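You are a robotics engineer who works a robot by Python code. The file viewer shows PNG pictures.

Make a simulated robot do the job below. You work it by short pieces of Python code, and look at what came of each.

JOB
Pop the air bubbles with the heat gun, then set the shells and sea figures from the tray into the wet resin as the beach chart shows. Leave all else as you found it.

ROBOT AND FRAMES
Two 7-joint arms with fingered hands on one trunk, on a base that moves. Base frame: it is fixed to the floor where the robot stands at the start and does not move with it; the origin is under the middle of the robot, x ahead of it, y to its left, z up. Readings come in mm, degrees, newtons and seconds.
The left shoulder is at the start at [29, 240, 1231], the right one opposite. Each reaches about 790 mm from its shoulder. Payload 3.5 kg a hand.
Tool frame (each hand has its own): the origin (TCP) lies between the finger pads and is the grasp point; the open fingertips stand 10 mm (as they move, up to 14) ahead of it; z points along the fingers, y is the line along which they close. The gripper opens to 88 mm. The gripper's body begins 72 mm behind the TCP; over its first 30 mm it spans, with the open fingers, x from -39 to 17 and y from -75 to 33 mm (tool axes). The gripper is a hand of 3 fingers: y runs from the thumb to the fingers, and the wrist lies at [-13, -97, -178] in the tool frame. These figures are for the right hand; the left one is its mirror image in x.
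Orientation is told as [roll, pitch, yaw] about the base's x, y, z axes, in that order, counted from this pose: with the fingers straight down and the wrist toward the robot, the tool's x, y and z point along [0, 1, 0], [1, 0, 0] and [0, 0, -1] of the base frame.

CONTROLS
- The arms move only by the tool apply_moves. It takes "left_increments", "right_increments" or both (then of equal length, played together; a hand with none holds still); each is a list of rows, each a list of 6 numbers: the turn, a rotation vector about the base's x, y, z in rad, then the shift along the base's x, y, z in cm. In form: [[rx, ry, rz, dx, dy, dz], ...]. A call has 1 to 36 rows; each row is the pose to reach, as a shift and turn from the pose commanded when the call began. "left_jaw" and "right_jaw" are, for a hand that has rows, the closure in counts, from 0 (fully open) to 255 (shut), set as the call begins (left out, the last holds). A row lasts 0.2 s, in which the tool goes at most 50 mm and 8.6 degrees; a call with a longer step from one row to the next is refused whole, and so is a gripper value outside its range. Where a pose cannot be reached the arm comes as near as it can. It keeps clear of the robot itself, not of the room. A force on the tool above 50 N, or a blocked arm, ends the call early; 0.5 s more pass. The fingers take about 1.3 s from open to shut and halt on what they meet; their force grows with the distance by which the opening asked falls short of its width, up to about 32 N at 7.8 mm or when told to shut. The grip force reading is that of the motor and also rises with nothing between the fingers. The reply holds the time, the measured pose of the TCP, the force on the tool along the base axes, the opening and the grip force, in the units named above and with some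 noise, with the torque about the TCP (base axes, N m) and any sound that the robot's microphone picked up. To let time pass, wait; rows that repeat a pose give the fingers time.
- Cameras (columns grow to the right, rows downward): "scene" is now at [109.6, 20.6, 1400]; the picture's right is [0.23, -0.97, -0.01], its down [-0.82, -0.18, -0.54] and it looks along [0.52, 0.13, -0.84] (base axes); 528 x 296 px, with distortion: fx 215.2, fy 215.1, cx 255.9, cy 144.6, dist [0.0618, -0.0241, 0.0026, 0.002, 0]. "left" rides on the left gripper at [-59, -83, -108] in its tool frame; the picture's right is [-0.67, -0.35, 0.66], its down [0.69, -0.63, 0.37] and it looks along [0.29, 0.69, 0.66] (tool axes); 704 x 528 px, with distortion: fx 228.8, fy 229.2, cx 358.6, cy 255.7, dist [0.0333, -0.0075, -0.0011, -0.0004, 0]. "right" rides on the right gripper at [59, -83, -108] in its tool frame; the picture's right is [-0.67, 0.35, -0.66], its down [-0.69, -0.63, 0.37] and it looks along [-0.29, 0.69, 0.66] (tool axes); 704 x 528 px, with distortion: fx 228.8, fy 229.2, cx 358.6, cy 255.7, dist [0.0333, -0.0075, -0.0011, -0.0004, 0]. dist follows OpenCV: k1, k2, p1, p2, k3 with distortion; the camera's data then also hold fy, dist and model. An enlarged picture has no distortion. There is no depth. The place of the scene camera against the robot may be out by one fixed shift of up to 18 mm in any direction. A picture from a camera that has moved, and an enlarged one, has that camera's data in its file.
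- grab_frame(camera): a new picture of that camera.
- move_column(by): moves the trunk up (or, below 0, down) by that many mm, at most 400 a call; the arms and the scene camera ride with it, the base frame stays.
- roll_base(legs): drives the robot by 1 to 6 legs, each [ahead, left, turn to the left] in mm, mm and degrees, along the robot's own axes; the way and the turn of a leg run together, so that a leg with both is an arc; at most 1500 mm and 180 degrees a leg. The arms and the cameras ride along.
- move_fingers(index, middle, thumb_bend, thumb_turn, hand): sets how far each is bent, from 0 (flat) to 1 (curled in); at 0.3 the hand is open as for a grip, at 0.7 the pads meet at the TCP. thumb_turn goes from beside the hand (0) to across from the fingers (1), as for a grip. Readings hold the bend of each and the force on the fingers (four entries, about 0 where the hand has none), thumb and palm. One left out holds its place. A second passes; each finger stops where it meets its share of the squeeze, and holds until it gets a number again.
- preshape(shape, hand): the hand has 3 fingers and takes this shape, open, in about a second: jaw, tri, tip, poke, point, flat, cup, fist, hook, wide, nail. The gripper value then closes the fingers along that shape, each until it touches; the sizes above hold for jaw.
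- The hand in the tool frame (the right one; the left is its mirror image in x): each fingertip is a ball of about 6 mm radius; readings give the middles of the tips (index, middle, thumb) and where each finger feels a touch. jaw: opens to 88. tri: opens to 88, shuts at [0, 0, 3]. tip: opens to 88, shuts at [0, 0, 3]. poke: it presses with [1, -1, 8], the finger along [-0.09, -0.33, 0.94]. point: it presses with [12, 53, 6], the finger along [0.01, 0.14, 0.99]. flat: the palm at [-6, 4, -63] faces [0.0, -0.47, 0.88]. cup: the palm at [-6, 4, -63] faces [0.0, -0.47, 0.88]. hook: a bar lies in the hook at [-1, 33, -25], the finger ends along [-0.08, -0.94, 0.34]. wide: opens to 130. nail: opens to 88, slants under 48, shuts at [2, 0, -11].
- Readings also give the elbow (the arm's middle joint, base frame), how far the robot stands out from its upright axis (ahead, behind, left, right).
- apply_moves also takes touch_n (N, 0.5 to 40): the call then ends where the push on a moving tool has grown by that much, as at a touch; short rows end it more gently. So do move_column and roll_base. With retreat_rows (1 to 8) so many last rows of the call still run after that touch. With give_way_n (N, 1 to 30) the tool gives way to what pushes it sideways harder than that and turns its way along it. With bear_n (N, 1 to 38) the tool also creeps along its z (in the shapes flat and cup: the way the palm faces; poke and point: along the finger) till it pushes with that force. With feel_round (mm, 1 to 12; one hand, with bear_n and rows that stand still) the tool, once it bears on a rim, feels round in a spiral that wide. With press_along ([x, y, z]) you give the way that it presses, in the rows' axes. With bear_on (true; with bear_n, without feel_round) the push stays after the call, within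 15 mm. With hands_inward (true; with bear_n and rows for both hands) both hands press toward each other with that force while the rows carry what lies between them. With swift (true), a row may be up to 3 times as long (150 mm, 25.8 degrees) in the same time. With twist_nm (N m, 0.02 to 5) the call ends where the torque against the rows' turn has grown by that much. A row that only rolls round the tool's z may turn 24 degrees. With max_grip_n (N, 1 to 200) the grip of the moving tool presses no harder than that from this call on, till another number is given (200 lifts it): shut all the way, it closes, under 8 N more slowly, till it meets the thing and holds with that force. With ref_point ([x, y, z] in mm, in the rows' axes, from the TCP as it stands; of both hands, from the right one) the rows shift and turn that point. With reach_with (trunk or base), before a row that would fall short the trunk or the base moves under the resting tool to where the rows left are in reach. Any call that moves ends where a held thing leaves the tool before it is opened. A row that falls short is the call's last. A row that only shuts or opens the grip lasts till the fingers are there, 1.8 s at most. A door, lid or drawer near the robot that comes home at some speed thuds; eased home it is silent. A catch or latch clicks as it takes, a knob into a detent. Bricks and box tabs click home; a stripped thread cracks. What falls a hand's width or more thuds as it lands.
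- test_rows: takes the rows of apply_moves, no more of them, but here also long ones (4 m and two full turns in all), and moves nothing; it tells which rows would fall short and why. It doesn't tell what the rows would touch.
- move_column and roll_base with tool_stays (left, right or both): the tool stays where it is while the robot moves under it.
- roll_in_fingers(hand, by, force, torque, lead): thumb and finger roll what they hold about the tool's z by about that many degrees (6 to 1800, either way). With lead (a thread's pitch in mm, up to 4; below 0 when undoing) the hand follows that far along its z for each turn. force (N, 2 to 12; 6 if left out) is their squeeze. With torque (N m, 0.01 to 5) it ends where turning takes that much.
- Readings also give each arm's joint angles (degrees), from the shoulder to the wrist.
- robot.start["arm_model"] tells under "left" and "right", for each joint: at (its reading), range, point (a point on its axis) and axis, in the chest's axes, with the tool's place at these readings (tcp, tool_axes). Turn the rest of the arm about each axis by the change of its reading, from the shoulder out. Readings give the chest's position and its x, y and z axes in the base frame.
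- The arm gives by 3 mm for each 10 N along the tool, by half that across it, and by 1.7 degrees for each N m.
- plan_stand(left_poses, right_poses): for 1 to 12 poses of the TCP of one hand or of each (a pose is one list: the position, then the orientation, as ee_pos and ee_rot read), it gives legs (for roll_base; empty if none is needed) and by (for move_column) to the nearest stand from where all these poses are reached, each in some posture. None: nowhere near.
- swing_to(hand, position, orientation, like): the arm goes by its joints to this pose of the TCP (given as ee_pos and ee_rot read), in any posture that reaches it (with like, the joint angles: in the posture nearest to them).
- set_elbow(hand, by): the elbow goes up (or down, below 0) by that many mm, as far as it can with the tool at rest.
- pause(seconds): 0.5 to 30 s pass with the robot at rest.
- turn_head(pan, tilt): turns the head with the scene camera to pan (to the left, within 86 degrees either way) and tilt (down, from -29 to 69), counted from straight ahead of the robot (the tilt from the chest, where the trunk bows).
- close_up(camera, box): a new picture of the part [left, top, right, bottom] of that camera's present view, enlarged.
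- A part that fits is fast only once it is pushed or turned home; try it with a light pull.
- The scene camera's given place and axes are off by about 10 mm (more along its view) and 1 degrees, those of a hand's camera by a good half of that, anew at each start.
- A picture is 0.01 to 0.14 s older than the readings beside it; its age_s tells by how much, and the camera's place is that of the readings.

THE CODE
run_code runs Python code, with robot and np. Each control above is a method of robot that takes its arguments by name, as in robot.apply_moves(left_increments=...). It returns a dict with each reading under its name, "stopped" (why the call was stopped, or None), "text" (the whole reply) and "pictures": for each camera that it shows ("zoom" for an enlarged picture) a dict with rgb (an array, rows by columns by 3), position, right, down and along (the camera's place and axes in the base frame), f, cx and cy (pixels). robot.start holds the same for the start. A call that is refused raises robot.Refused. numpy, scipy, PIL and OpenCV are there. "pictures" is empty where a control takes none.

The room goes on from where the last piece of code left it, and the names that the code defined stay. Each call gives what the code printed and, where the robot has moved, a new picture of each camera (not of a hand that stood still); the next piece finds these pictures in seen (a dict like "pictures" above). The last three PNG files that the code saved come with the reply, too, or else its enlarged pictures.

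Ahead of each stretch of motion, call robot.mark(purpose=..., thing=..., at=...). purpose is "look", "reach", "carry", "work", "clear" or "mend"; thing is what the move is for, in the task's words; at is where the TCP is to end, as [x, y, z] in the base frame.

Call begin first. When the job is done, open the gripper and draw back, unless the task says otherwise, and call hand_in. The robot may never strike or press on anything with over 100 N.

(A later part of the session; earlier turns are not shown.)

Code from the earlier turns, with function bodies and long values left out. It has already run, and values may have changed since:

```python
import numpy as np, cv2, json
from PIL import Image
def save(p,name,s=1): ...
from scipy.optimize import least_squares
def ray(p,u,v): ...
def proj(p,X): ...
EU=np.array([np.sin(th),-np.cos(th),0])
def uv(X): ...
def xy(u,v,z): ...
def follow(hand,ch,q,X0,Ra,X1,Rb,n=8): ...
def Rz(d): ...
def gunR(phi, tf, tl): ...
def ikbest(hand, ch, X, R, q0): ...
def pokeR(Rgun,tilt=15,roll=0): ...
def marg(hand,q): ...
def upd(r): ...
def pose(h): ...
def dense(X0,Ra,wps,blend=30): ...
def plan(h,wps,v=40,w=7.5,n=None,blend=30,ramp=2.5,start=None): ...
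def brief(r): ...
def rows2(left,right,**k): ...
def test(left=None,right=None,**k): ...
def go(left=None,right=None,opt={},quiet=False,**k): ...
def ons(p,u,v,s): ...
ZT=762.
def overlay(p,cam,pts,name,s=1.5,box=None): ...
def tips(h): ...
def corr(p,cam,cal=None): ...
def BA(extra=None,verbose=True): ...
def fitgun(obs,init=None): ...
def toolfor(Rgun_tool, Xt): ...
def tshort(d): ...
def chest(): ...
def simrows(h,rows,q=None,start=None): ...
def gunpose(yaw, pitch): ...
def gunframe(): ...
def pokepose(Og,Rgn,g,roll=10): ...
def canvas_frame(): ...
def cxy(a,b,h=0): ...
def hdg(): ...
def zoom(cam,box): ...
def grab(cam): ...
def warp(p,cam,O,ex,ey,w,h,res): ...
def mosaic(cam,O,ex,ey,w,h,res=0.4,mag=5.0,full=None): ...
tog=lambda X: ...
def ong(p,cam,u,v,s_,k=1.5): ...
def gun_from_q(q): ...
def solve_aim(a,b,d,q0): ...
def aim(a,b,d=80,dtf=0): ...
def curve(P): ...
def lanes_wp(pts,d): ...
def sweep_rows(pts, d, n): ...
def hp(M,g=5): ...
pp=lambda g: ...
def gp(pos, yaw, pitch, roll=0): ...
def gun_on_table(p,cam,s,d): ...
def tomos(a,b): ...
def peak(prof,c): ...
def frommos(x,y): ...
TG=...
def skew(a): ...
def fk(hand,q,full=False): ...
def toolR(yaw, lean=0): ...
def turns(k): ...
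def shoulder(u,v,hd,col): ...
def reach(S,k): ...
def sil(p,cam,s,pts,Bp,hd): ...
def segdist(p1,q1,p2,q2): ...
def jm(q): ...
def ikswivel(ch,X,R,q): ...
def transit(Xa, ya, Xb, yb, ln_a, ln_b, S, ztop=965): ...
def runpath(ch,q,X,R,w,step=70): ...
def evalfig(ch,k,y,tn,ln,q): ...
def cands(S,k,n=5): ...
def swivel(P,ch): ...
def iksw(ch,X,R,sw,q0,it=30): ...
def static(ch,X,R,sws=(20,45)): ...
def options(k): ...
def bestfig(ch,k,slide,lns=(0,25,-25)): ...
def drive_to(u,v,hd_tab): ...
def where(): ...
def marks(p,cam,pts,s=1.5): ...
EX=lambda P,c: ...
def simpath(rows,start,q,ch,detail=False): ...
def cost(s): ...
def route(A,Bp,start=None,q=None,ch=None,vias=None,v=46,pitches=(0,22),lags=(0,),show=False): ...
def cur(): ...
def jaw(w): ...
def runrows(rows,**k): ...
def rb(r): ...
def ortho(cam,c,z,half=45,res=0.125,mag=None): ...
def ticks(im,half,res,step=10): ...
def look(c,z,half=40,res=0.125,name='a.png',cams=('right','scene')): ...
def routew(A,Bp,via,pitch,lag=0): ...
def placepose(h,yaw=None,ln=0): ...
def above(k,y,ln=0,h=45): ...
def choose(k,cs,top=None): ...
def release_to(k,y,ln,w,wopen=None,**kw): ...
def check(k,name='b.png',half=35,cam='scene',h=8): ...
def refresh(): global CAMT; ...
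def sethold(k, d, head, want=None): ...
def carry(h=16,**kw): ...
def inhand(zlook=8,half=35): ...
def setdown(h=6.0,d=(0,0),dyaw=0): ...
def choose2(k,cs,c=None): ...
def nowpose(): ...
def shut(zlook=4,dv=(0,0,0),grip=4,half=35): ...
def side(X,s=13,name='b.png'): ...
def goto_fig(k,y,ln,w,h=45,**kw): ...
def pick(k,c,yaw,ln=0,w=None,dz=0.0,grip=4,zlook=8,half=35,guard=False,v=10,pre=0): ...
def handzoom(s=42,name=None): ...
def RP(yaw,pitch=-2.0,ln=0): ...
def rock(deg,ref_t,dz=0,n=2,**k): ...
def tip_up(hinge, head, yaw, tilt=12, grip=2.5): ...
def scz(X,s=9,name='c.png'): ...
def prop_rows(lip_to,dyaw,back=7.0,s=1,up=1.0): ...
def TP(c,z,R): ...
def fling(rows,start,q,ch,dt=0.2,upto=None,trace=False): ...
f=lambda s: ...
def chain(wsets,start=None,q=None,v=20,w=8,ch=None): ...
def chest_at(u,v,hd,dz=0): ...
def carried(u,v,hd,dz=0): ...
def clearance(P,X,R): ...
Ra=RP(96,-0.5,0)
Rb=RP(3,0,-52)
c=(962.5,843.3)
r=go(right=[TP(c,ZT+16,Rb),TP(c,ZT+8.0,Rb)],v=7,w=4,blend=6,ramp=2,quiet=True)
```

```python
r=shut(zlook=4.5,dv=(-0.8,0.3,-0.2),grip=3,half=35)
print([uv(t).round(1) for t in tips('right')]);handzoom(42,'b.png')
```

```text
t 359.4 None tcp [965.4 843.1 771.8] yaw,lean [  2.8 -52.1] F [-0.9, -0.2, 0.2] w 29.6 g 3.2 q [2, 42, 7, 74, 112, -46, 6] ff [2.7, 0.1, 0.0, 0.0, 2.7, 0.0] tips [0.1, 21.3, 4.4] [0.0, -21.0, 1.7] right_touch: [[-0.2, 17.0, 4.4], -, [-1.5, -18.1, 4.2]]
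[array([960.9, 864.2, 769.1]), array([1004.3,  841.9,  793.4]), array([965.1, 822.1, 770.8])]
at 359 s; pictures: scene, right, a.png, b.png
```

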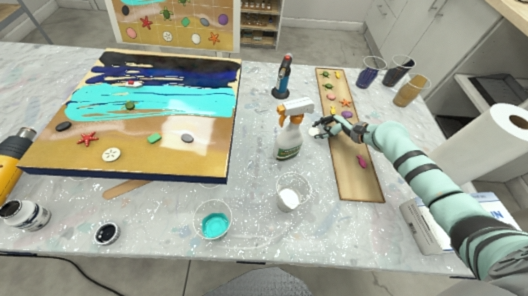

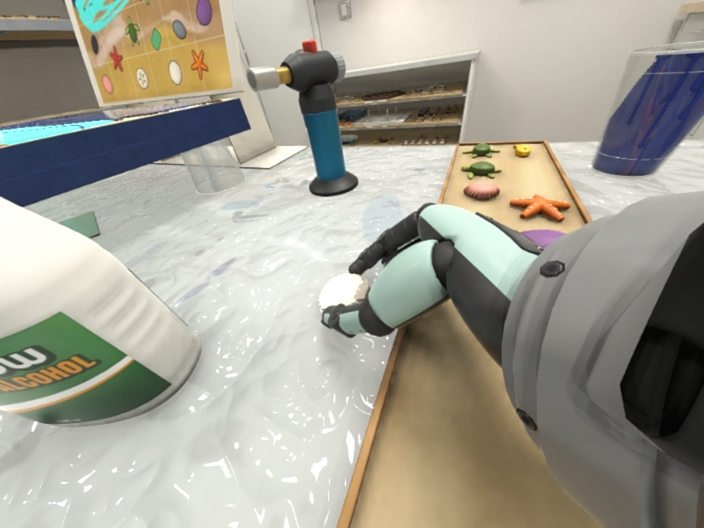

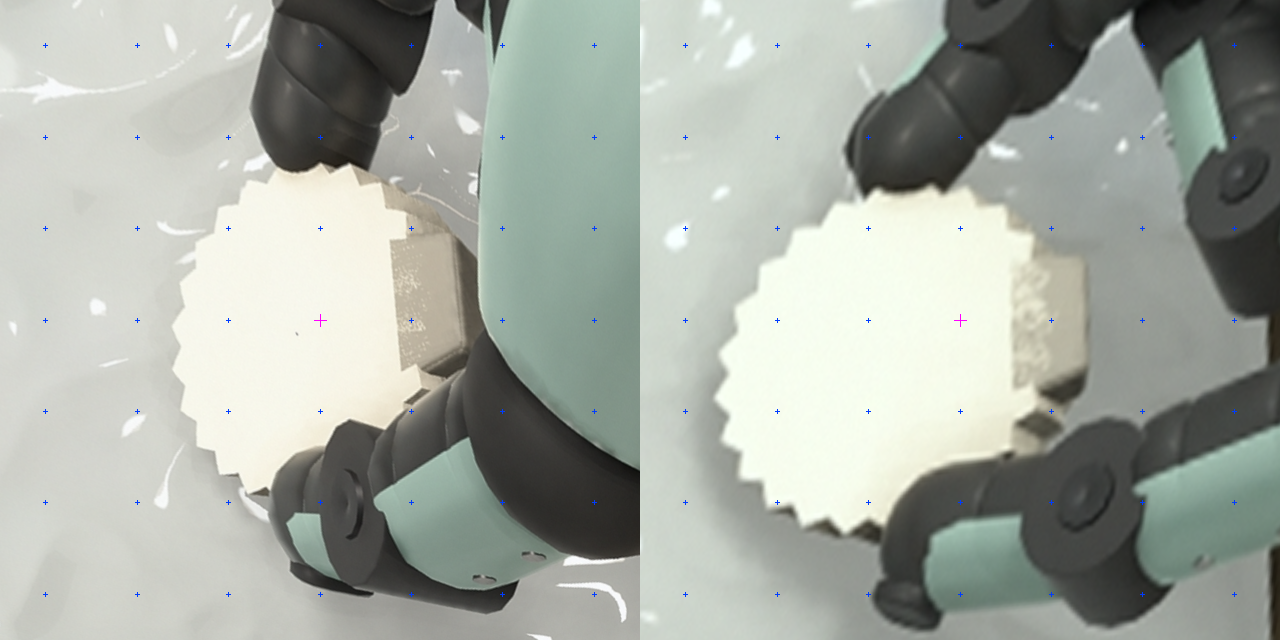

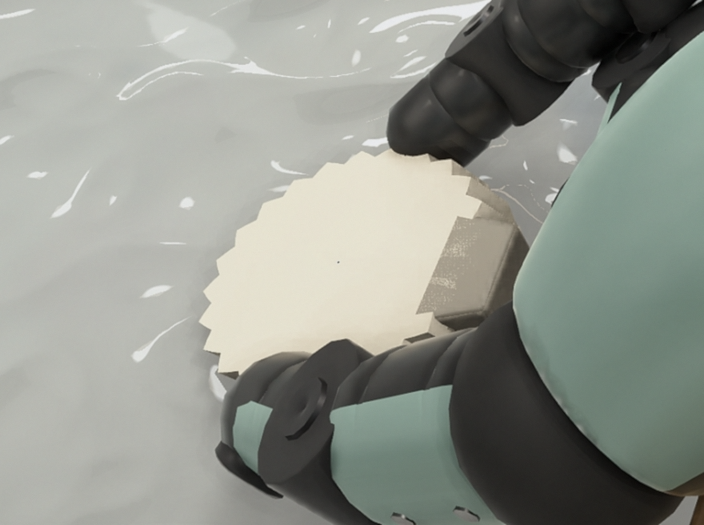

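```python
X,R=pose('right');U=proj(corr(grab('right'),'right'),X+R@np.array([0,0,5.]))[0];s=42
pz=zoom('right',[round(U[0])-s*1.33,round(U[1])-s,round(U[0])+s*1.33,round(U[1])+s]);save(pz,'b.png',2)
qz=corr(pz,'right')
pts=np.array([(203,350),(200,320),(205,290),(216,257),(234,229),(259,203),(289,180),(322,163),(360,152),(432,155),(455,163),(474,180),(480,205),(217,372)],float);dot=(338,262)
def fitbase(qz,pts,dot,Rad=17.9,n0=(0,0)):
    o=np.array(qz['position']);rd=ray(qz,*dot);rd=rd if np.ndim(rd)==1 else rd[-1]
    rs=[]
    for p_ in pts:
        r_=ray(qz,*p_);rs.append(r_ if np.ndim(r_)==1 else r_[-1])
    def res(x):
        C=o+rd*x[0];n=xy(x[1],x[2],1);n/=np.linalg.norm(n)
        return [np.linalg.norm(o+r_*((C-o)@n)/(r_@n)-C)-Rad for r_ in rs]
    s_=least_squares(res,[150,*n0]);C=o+rd*s_.x[0];n=xy(s_.x[1],s_.x[2],1);n/=np.linalg.norm(n)
    return C,n,np.round(s_.fun,2)
C,n,e=fitbase(qz,pts,dot,n0=(-.2,0));print(uv(C),uv(n),e)
for t in tips('right'): print((t-C)@n, np.linalg.norm(t-C))
```

```text
[958.4 844.  767.2] [-0.2 -0.1  1. ] [ 0.2 -0.2 -0.4 -0.   0.1  0.1  0.1  0.  -0.3 -0.3  0.1  0.4 -0.1  0.2]
-0.6858044447950753 20.4483064267013
14.604668939947423 52.90719744998807
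4.069301958390626 23.19940903582221
at 359 s; pictures: b.png
```

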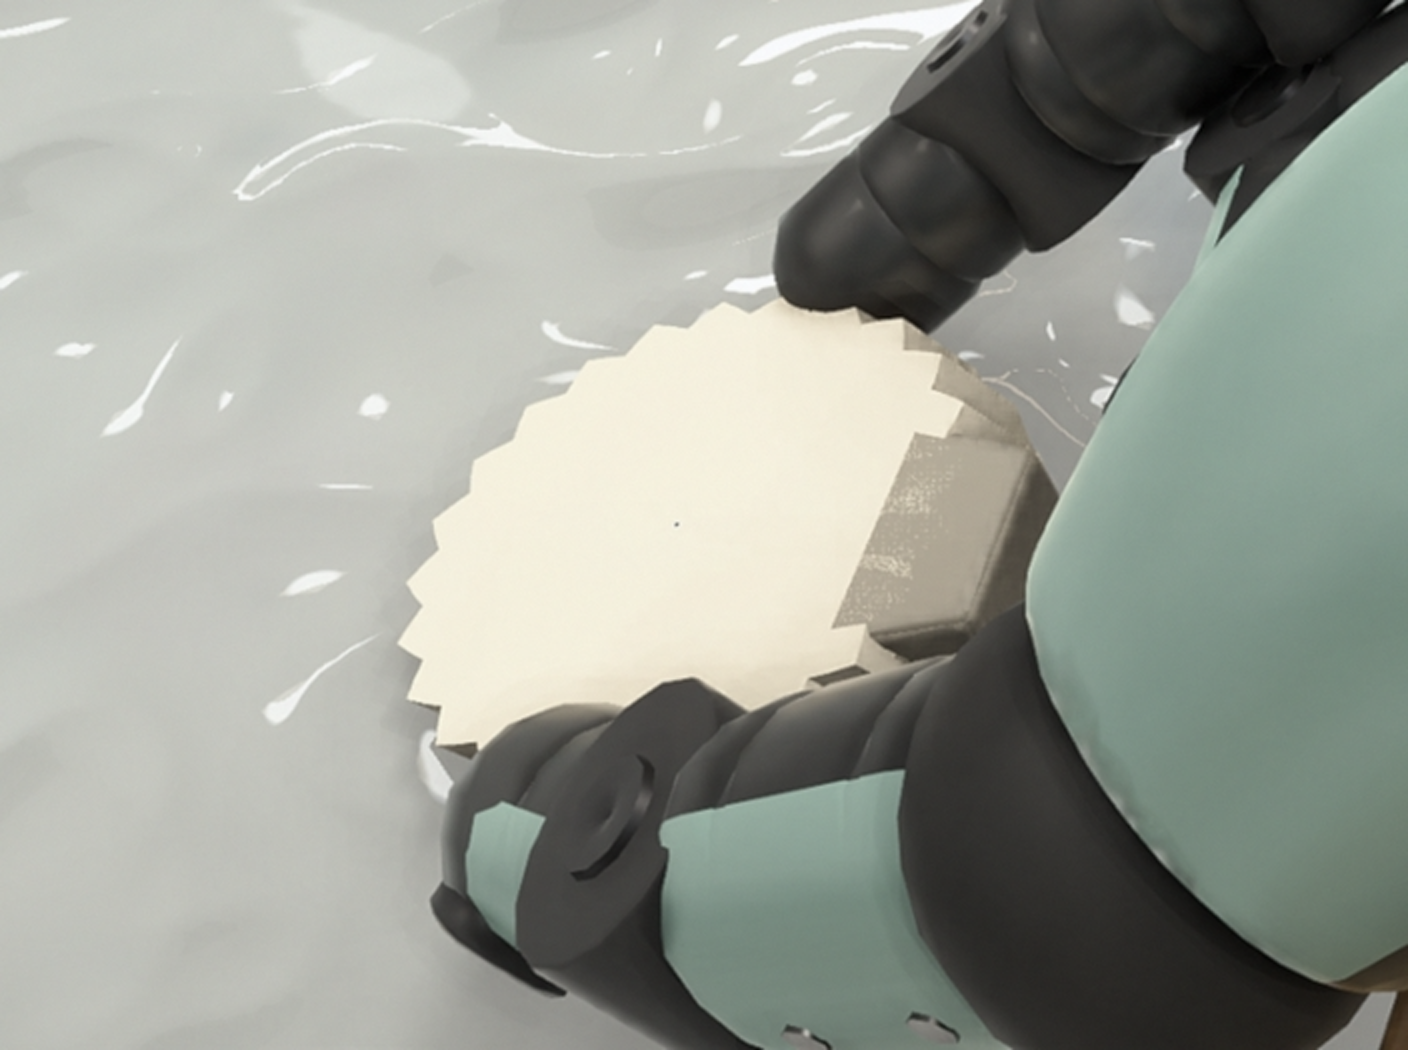

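```python
X,R=pose('right');rv=EU*np.radians(2.0);d=xy(0.2,0,-1.2)/10
row=[*map(float,rv),*map(float,d)]
r=upd(robot.apply_moves(right_increments=[[0.]*6,row,row],right_jaw=jaw(38)));rb(r);print([uv(t).round(1) for t in tips('right')])
r=shut(zlook=4.5,dv=(0,0,-0.1),grip=3,half=35)
print([uv(t).round(1) for t in tips('right')]);handzoom(42,'b.png')
```

```text
t 360.9 None tcp [966.8 843.5 769.6] yaw,lean [  2.9 -51.9] F [0.4, 1.5, 0.0] w 37.7 g 0.0 q [2, 41, 8, 74, 113, -46, 3] ff [0.0, 0.1, 0.0, 0.0, 0.2, 0.0] tips [-0.3, 24.8, 3.2] [-0.2, -25.9, 1.9]
[array([963.3, 868.2, 768.2]), array([1002.2,  842.1,  788.7]), array([966.8, 817.6, 767.4])]
t 361.9 None tcp [964.7 843.9 771.8] yaw,lean [  2.9 -51.9] F [0.1, 0.0, 0.1] w 30.5 g 2.9 q [2, 41, 8, 74, 113, -46, 3] ff [2.5, 0.1, 0.0, 0.1, 2.6, 0.1] tips [-0.5, 21.0, 4.3] [-0.7, -23.1, 2.7] right_touch: [[-0.1, 16.6, 4.0], -, [0.3, -17.9, 3.0]]
[array([960.5, 864.8, 769.5]), array([1002.3,  841.9,  792.9]), array([964.2, 820.8, 768.8])]
at 362 s; pictures: scene, a.png, b.png
```

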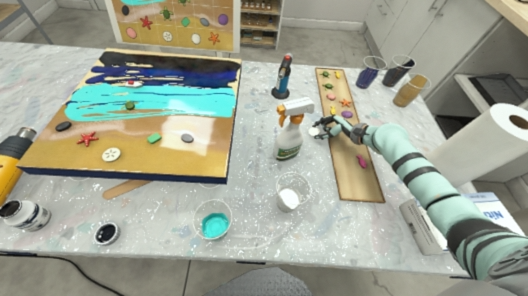

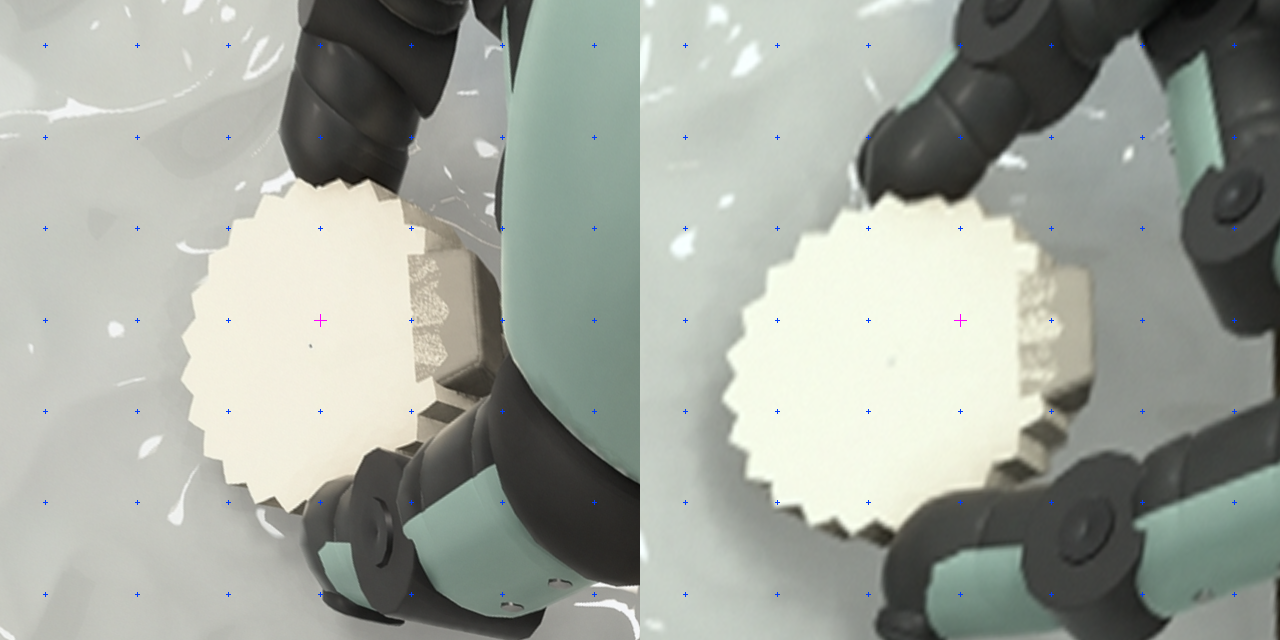

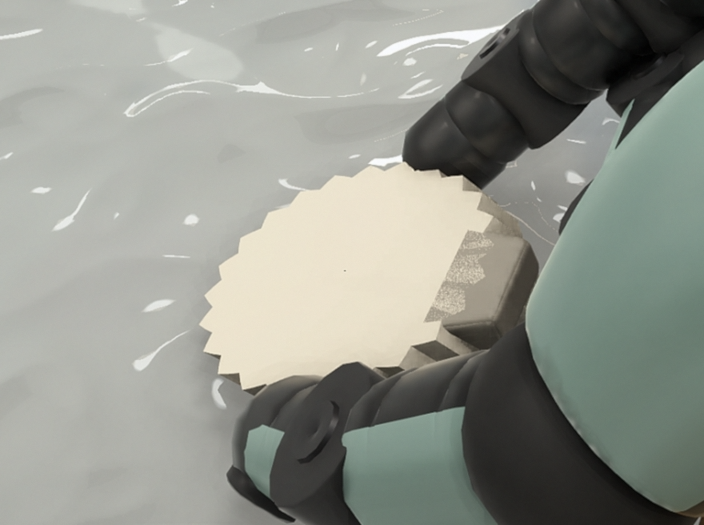

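```python
MID=np.array([-0.6,-1.0,3.5])
def TM(c,z,R): return (xy(c[0],c[1],z)-R@MID,R)
X,R=pose('right');c0=uv(X+R@MID);print(c0)
c=(963,862)
ws=[(X+[0,0,14],R),TM((963,850),ZT+30,RP(25,0,-28)),TM((963,857),ZT+32,RP(55,0,5)),TM(c,ZT+28,RP(85,0,44))]
chain([('roll',ws)],v=8,w=6)
robot.mark(purpose='mend',thing='white shell',at=[float(x) for x in ws[-1][0]])
r=go(right=ws,v=8,w=6,blend=16,ramp=3,quiet=True);rb(r)
print([uv(t).round(1) for t in tips('right')])
look(c,ZT+26,half=40);handzoom(42,'b.png')
```

```text
[962.3 842.9 769.1]
   roll {'err': 0.3, 'cl': (17, 'wrist', 'top'), 'jm': (50, 4), 'dq': 8, 'sw': 70, 'j6': 32, 'n': 25} [  1.  54.  -7.  94.  75. -32. -68.]
t 367.4 None tcp [962.6 859.6 790.6] yaw,lean [84.8 44.1] F [1.0, -0.1, -0.5] w 31.6 g 2.9 q [0, 54, -6, 94, 76, -32, -68] ff [2.0, 0.1, 0.0, 0.1, 2.2, 0.1] tips [-0.5, 21.0, 4.3] [-1.4, -23.4, 2.3] right_touch: [[-0.6, 16.9, 4.3], -, [-0.1, -18.9, 2.1]]
[array([942. , 864.8, 788. ]), array([962.8, 834.7, 826.9]), array([986.1, 860.1, 789.8])]
at 367 s; pictures: scene, right, a.png, b.png
```

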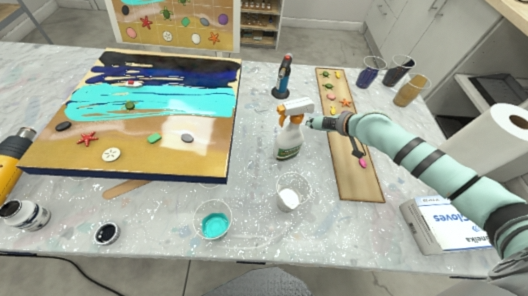

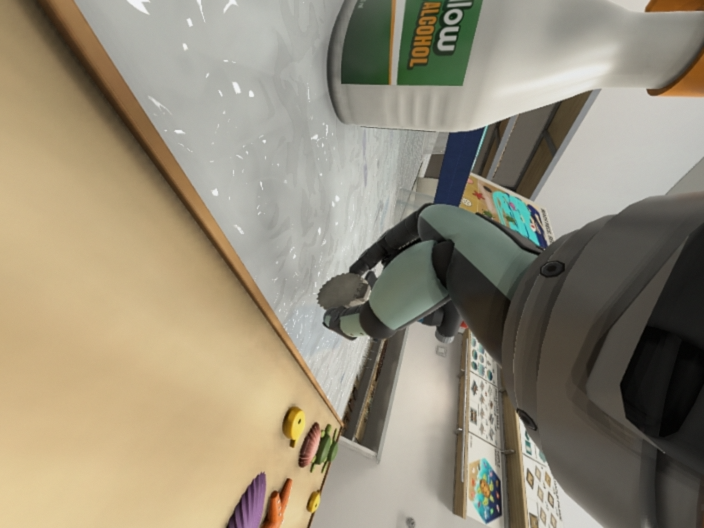

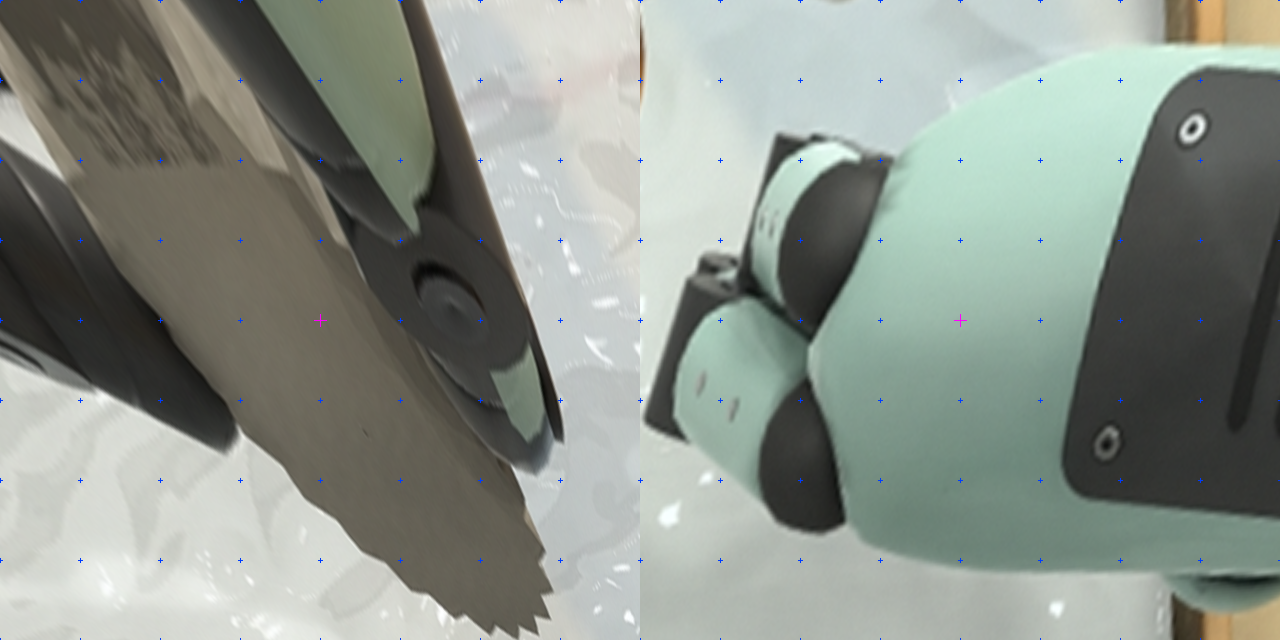

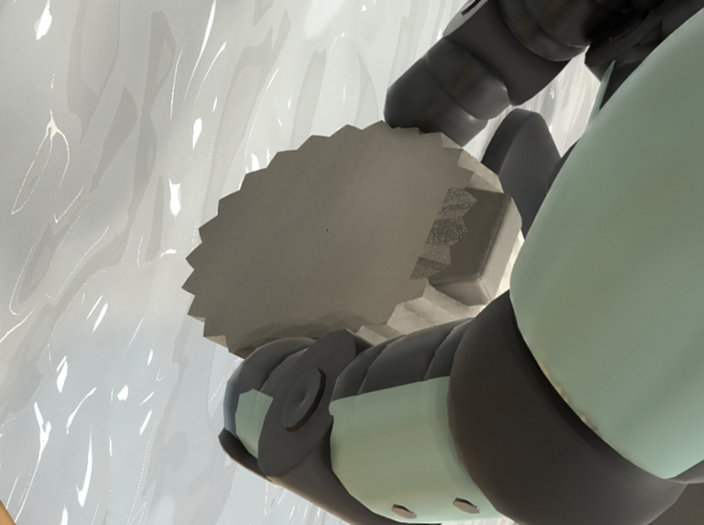

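```python
def hz(s=42,name='b.png'):
    X,R=pose('right');U=proj(corr(grab('right'),'right'),X+R@np.array([0,0,5.]))[0]
    p=zoom('right',[round(U[0])-s*1.33,round(U[1])-s,round(U[0])+s*1.33,round(U[1])+s]);save(p,name,1);return corr(p,'right')
qz=hz()
def fitbase(qz,pts,dot,Rad=17.5,n0=None):
    X,R=pose('right');o,rd=ray(qz,*dot);rs=[ray(qz,*p_)[1] for p_ in pts]
    def nn(x): n=R@np.array([x[1],x[2],x[3]]);return n/np.linalg.norm(n)
    def res(x):
        C=o+rd*x[0];n=nn(x)
        return [np.linalg.norm(o+r_*((C-o)@n)/(r_@n)-C)-Rad for r_ in rs]+[np.linalg.norm(x[1:])-1]
    s_=least_squares(res,[150,*n0]);return o+rd*s_.x[0],nn(s_.x),np.round(s_.fun,2)
pts=np.array([(203,335),(188,313),(183,287),(187,258),(199,229),(219,200),(246,174),(278,152),(313,135),(348,125),(381,121),(440,133),(458,148)],float)
C,n,e=fitbase(qz,pts,(327,230),n0=(.85,0,-.45));X,R=pose('right');print(uv(C),uv(n),R.T@n,R.T@(C-X),e)
print('roll',np.degrees(np.arccos(n[2])))
for t in tips('right'): print((t-C)@n, np.linalg.norm(t-C))
dn=np.array([0,0,-1.]);dn-=n*(dn@n);dn/=np.linalg.norm(dn);print('low',uv(C+dn*17.5),'pinch',uv(X+R@MID))
scz(xy(1045,740,800),14,'c.png')
```

```text
[962.  858.7 783.9] [-0.1 -0.9 -0.3] [ 0.9 -0.  -0.4] [5.3 0.5 4.2] [ 0.1  0.1 -0.1 -0.1 -0.   0.1  0.1  0.   0.  -0.1 -0.1  0.1 -0.1  0. ]
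roll 108.66249456893337
-5.912843695425013 21.319630868353265
8.907029061237075 49.226955752360226
-4.529183737124048 24.873959655973785
low [962.3 864.3 767.4] pinch [963.8 862.4 788.5]
at 367 s; pictures: b.png, c.png
```

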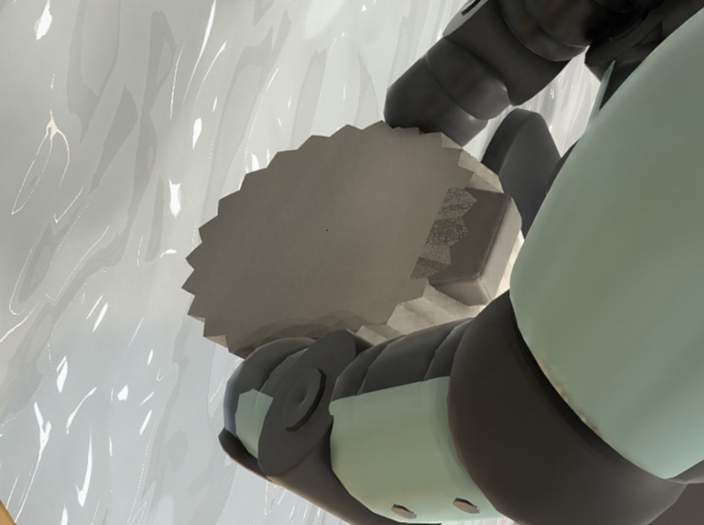

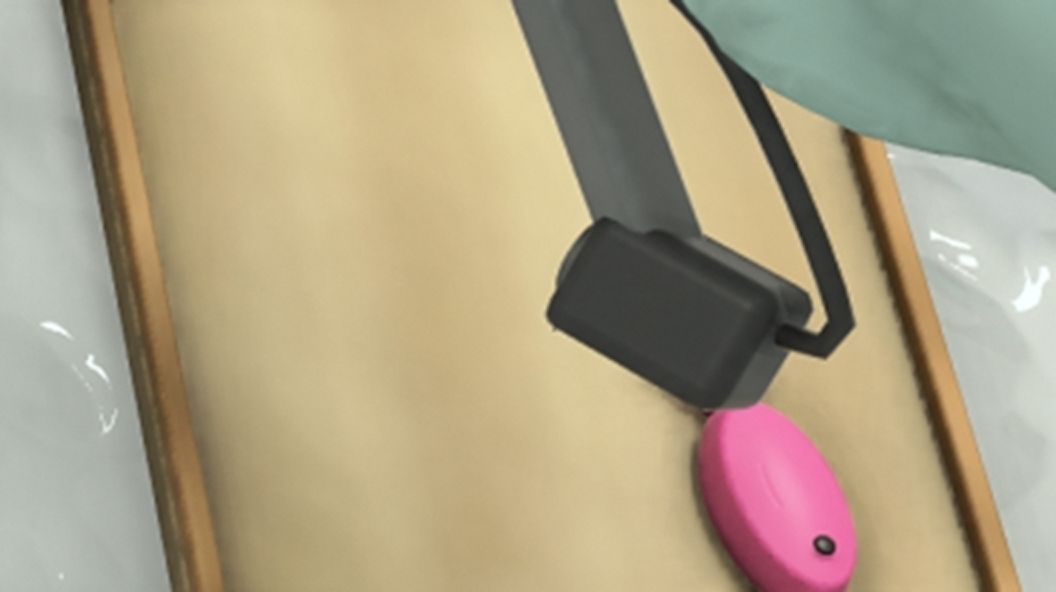

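```python
X,R=pose('right');P0=uv(X+R@MID);ed=np.array([-.087,-.996]);L0=P0[:2]-ed*4.0
def arc(a,rad,ln):
    return TM(L0+ed*rad*np.sin(np.radians(a)),ZT+rad*np.cos(np.radians(a)),RP(85,0,ln))
ws=[arc(11,22.2,44),arc(20,21.3,44),arc(32,21.0,43),arc(45,20.8,41)]
r=go(right=ws,v=3,w=3,blend=2,ramp=2,quiet=True);rb(r)
X,R=pose('right');print(uv(X+R@MID));qz=hz()
```

```text
t 369.3 None tcp [961.1 849.1 778.6] yaw,lean [85.2 40.7] F [0.7, -0.4, -0.5] w 27.8 g 2.8 q [0, 54, -8, 94, 77, -34, -66] ff [1.3, 0.0, 0.1, 0.1, 1.2, 0.0] tips [1.0, 18.1, 2.8] [0.2, -20.1, 2.6] right_touch: [[1.0, 16.1, 3.4], -, [0.0, -18.2, 3.0]]
[962.3 851.7 776.3]
at 369 s; pictures: scene, right, b.png
```

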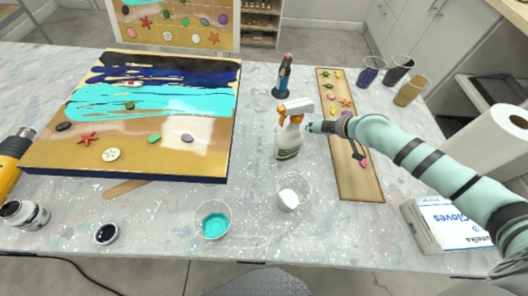

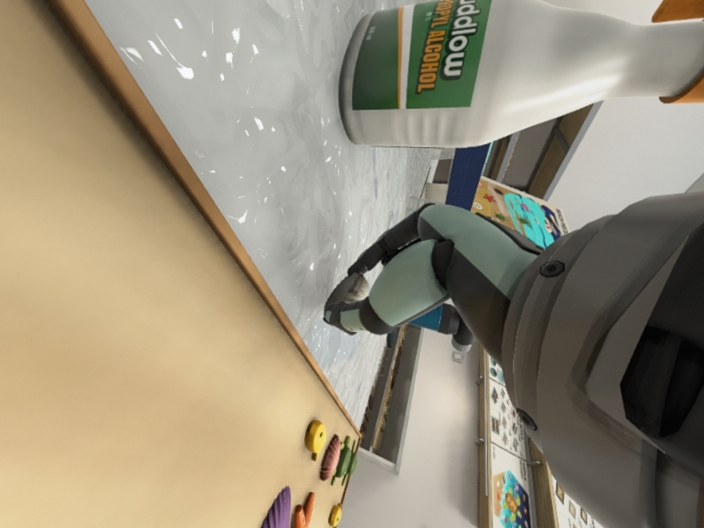

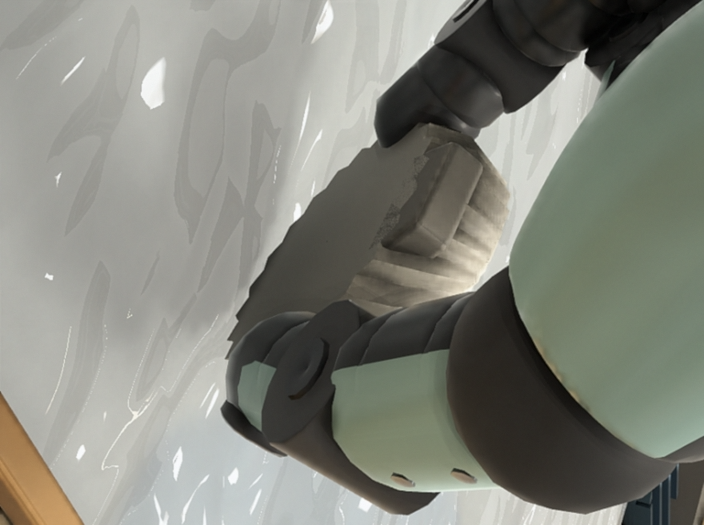

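```python
X,R=pose('right');g=corr(grab('right'),'right')
out=[]
for t in (tips('right')[0],tips('right')[2]):
    U=proj(g,t)[0];s=22
    out.append(zoom('right',[round(U[0])-s*1.33,round(U[1])-s,round(U[0])+s*1.33,round(U[1])+s])['rgb'])
im=np.hstack(out).astype(float);save(np.clip(255*(im/255)**.65,0,255),'a.png',1)
qz=hz(42,'b.png')
im=np.array(Image.open('b.png')).astype(float);im=np.clip(255*(im/255)**.65,0,255).astype(np.uint8);im=cv2.resize(im,None,fx=2,fy=2,interpolation=cv2.INTER_CUBIC)
for t in (tips('right')[0],tips('right')[2]):
    U=proj(qz,t)[0]*2;cv2.drawMarker(im,(int(U[0]),int(U[1])),(255,0,0),cv2.MARKER_CROSS,15,1)
save(im,'b.png')
```

```text
at 369 s; pictures: a.png, b.png
```

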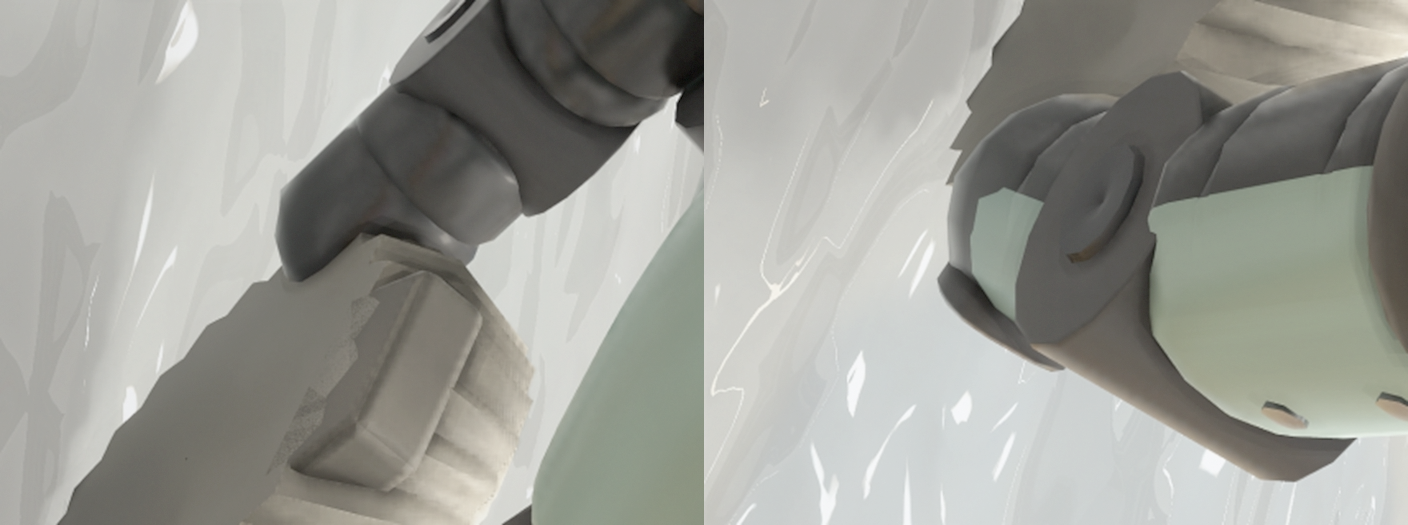

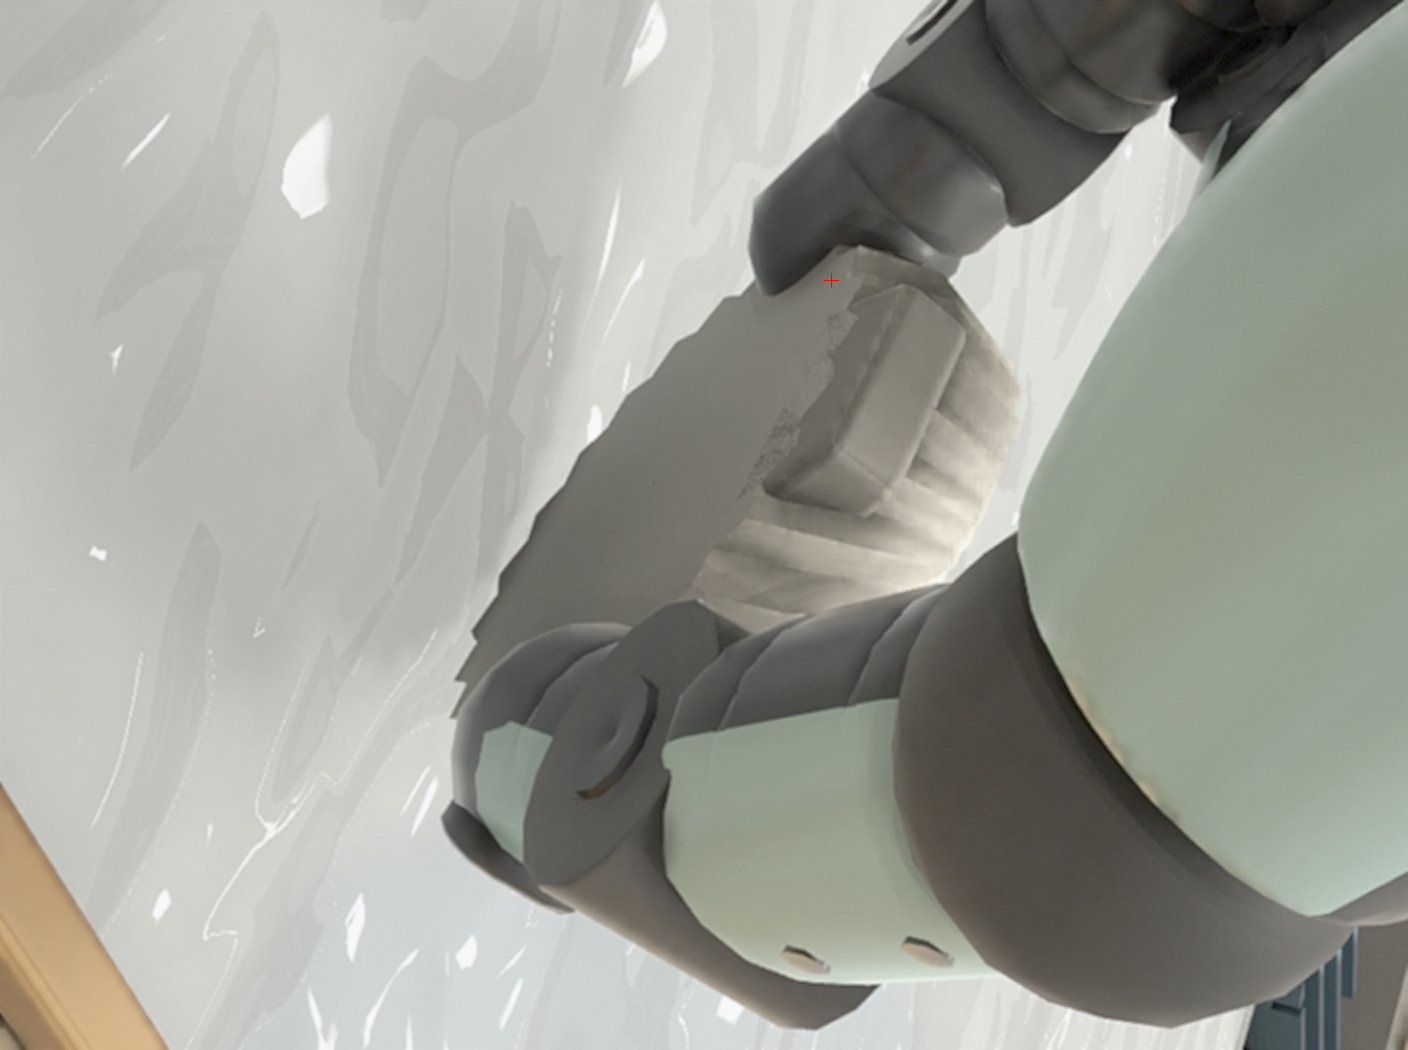

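```python
r=upd(robot.pause(seconds=0.5));rb(r);print(r['right_mean force'],r['right_bend']);qz=hz(42,'b.png')
```

```text
t 369.8 None tcp [961.  849.  778.6] yaw,lean [85.2 40.7] F [-0.8, -1.0, 0.6] w 25.2 g 2.8 q [0, 54, -8, 94, 77, -34, -66] ff [1.7, 0.0, 0.0, 0.0, 1.8, 0.0] tips [0.0, 17.1, 2.7] [0.5, -19.4, 2.0] right_touch: [[0.7, 15.8, 3.6], -, [-0.4, -16.8, 2.8]]
[-0.09, 0.03, 0.11] [0.59, 0.97, 0.58, 1.0]
at 370 s; pictures: scene, b.png
```

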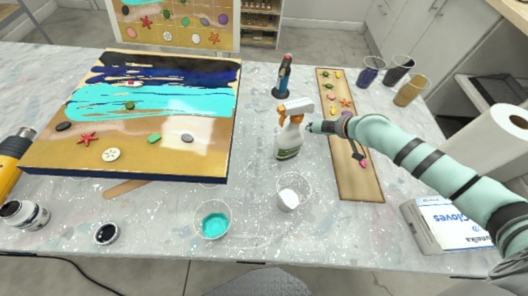

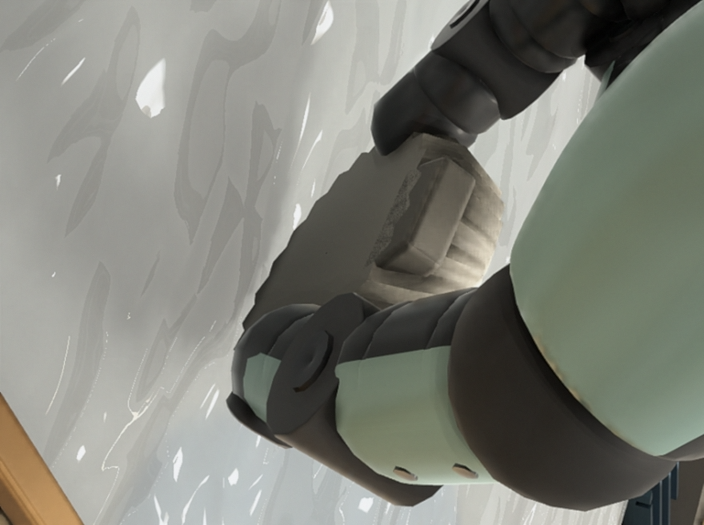

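```python
r=upd(robot.apply_moves(right_increments=[[0,0,0,0,0,z] for z in(.1,.3,.5,.7,.8)],max_grip_n=1.8));rb(r)
r=upd(robot.pause(seconds=1.0));rb(r);qz=hz(42,'b.png')
```

```text
t 371.2 None tcp [960.7 849.  788.6] yaw,lean [85.3 40.6] F [0.6, -0.3, -0.6] w 23.4 g 1.8 q [0, 55, -7, 95, 77, -34, -65] ff [1.3, 0.0, 0.1, 0.0, 1.1, 0.0] tips [1.0, 17.2, 2.8] [0.2, -18.0, 3.0] right_touch: [[-0.6, 16.7, 3.6], -, [0.3, -17.3, 2.3]]
t 372.2 None tcp [960.7 849.  788.5] yaw,lean [85.1 40.6] F [0.0, 0.5, -0.2] w 23.4 g 1.7 q [0, 55, -7, 95, 77, -34, -65] ff [1.3, 0.1, 0.0, 0.1, 1.1, 0.0] tips [1.0, 17.2, 2.8] [0.2, -18.0, 3.0] right_touch: [[0.5, 15.7, 3.8], -, [0.2, -17.3, 3.6]]
at 372 s; pictures: scene, right, b.png
```

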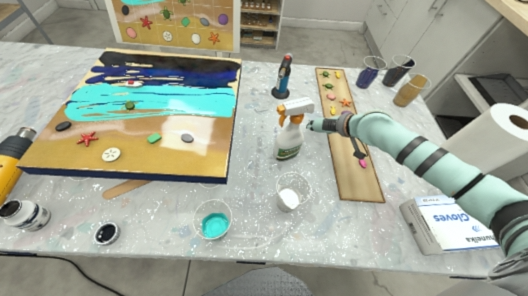

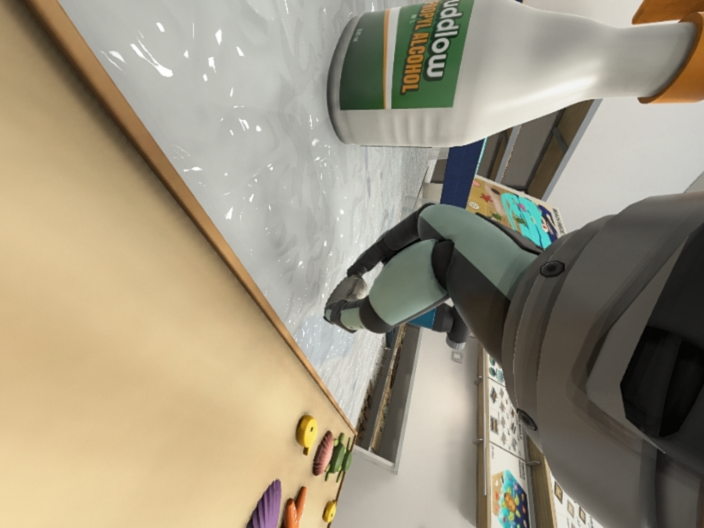

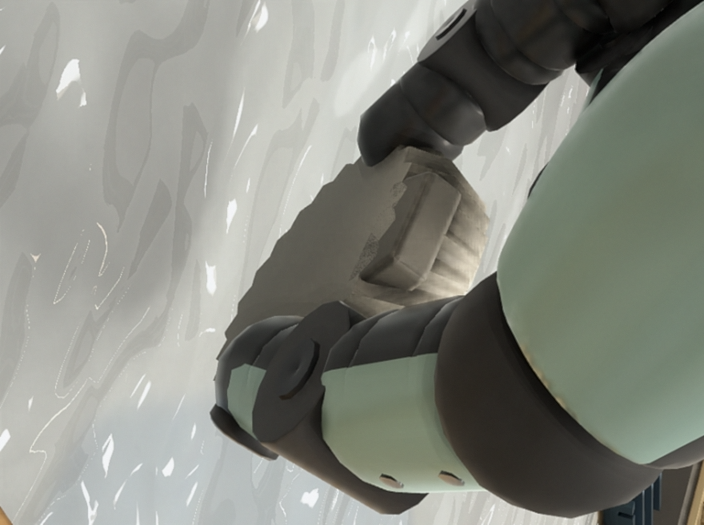

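```python
qz=hz(30,'b.png')
im=np.array(Image.open('b.png')).astype(float);im=np.clip((im-40)*2.0,0,255).astype(np.uint8);save(im,'b.png',2)
```

```text
at 372 s; pictures: b.png
```

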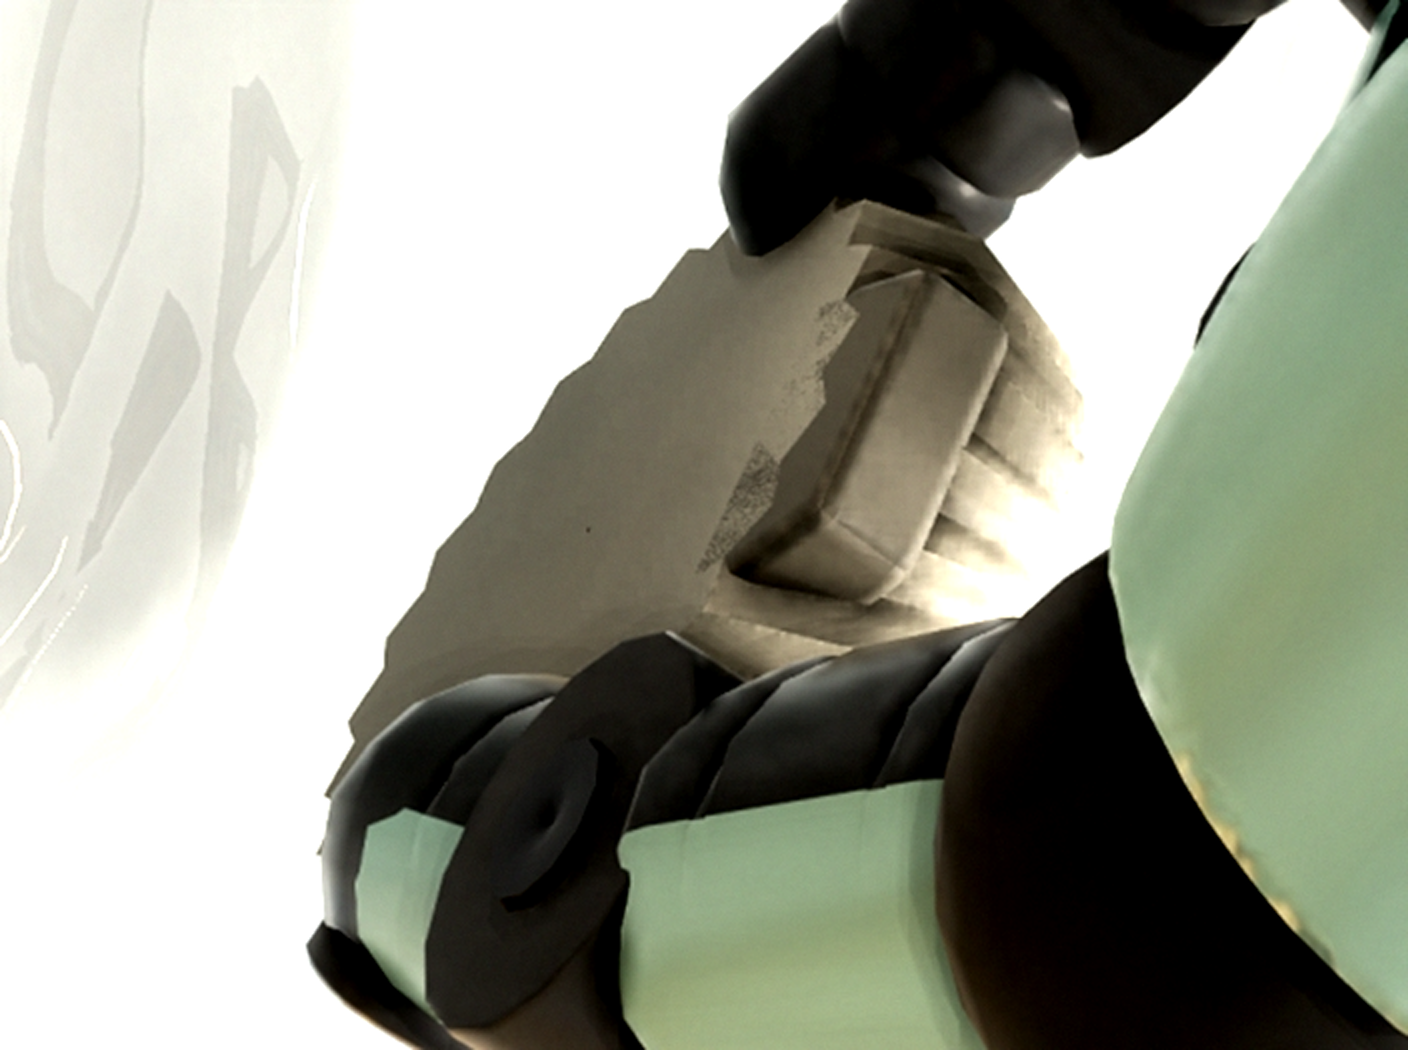

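```python
pts=np.array([(317,853),(325,795),(349,722),(387,638),(437,553),(497,464),(560,383),(626,311),(689,252),(836,201),(864,201),(869,249),(857,315)],float)/2
for Rad in(17.5,17.9):
    C,n,e=fitbase(qz,pts,(588/2,530/2),Rad=Rad,n0=(.9,0,.3));X,R=pose('right');print(uv(C),np.round(uv(n),3).tolist(),np.round(R.T@n,3).tolist(),R.T@(C-X),e)
    print('roll',np.degrees(np.arccos(n[2])))
    for t in tips('right'): print((t-C)@n, np.linalg.norm(t-C))
    dn=np.array([0,0,-1.]);dn-=n*(dn@n);dn/=np.linalg.norm(dn);print('low',uv(C+dn*17.5),'pinch',uv(X+R@MID))
def onpl(qz,p_,C,n): o,r_=ray(qz,*p_);return o+r_*((C-o)@n)/(r_@n)
h1=onpl(qz,(918/2,272/2),C,n);h2=onpl(qz,(820/2,512/2),C,n);print(R.T@(h1-C),R.T@(h2-C),np.linalg.norm(h1-h2),R.T@((h1+h2)/2-C))
print(uv(cxy(*TG['white'][:2])))
```

```text
[960.9 854.5 778.8] [0.008, -0.691, -0.723] [0.993, -0.062, 0.102] [ 2.1  0.4 10.9] [ 0.1  0.  -0.1  0.  -0.1 -0.1  0.   0.   0.1 -0.6  0.3  0.1  0.1  0. ]
roll 136.29801900650676
-3.0026747270904948 18.712952022923915
-14.40839447384217 55.15416100535083
-1.5980409471146417 20.089518520099038
low [960.8 867.2 766.7] pinch [962.  851.7 786.2]
[959.  857.6 777.4] [0.008, -0.691, -0.723] [0.993, -0.062, 0.102] [ 0.8  2.5 13.8] [ 0.1  0.  -0.1  0.  -0.1 -0.1  0.   0.   0.1 -0.6  0.3  0.1  0.1  0. ]
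roll 136.2980191576721
-1.8797515576882038 18.35163468040451
-13.285471388569842 57.99306969626859
-0.47511770532687747 23.204029991445545
low [958.9 870.2 765.4] pinch [962.  851.7 786.2]
[  2.4   4.  -21.4] [  1.7  -8.2 -21.6] 12.204481635197666 [  2.1  -2.1 -21.5]
[548.7 638.4 870. ]
at 372 s; pictures: none, as the robot has not moved
```

```python
MID=np.array([0.6,-0.4,2.9]);LIP=np.array([0.4,2.1,28.2])
X,R=pose('right');Lw=uv(X+R@LIP);print(Lw)
Rp=RP(85,0,17);Xt=xy(Lw[0],Lw[1]-6,ZT)-Rp@LIP
r=go(right=[(Xt-Rp[:,2]*3,Rp),(Xt+Rp[:,2]*5.0,Rp)],v=3,w=6,blend=2,ramp=2,quiet=True);rb(r)
X,R=pose('right');print(uv(X+R@MID));qz=hz(30,'b.png')
im=np.array(Image.open('b.png')).astype(float);im=np.clip((im-30)*1.7,0,255).astype(np.uint8);save(im,'b.png',2)
```

```text
[960.3 867.2 766.8]
t 374.0 None tcp [961.7 853.  784.5] yaw,lean [84.9 17.3] F [-1.0, -0.3, 2.2] w 23.6 g 1.8 q [13, 61, -14, 81, 106, -56, -59] ff [2.0, 0.0, 0.0, 0.0, 2.0, 0.0] tips [1.0, 17.2, 2.8] [0.2, -18.0, 3.0] right_touch: [[0.1, 16.2, 3.8], -, [-0.4, -17.4, 2.3]]
[962.1 853.3 781.6]
at 374 s; pictures: scene, right, b.png
```

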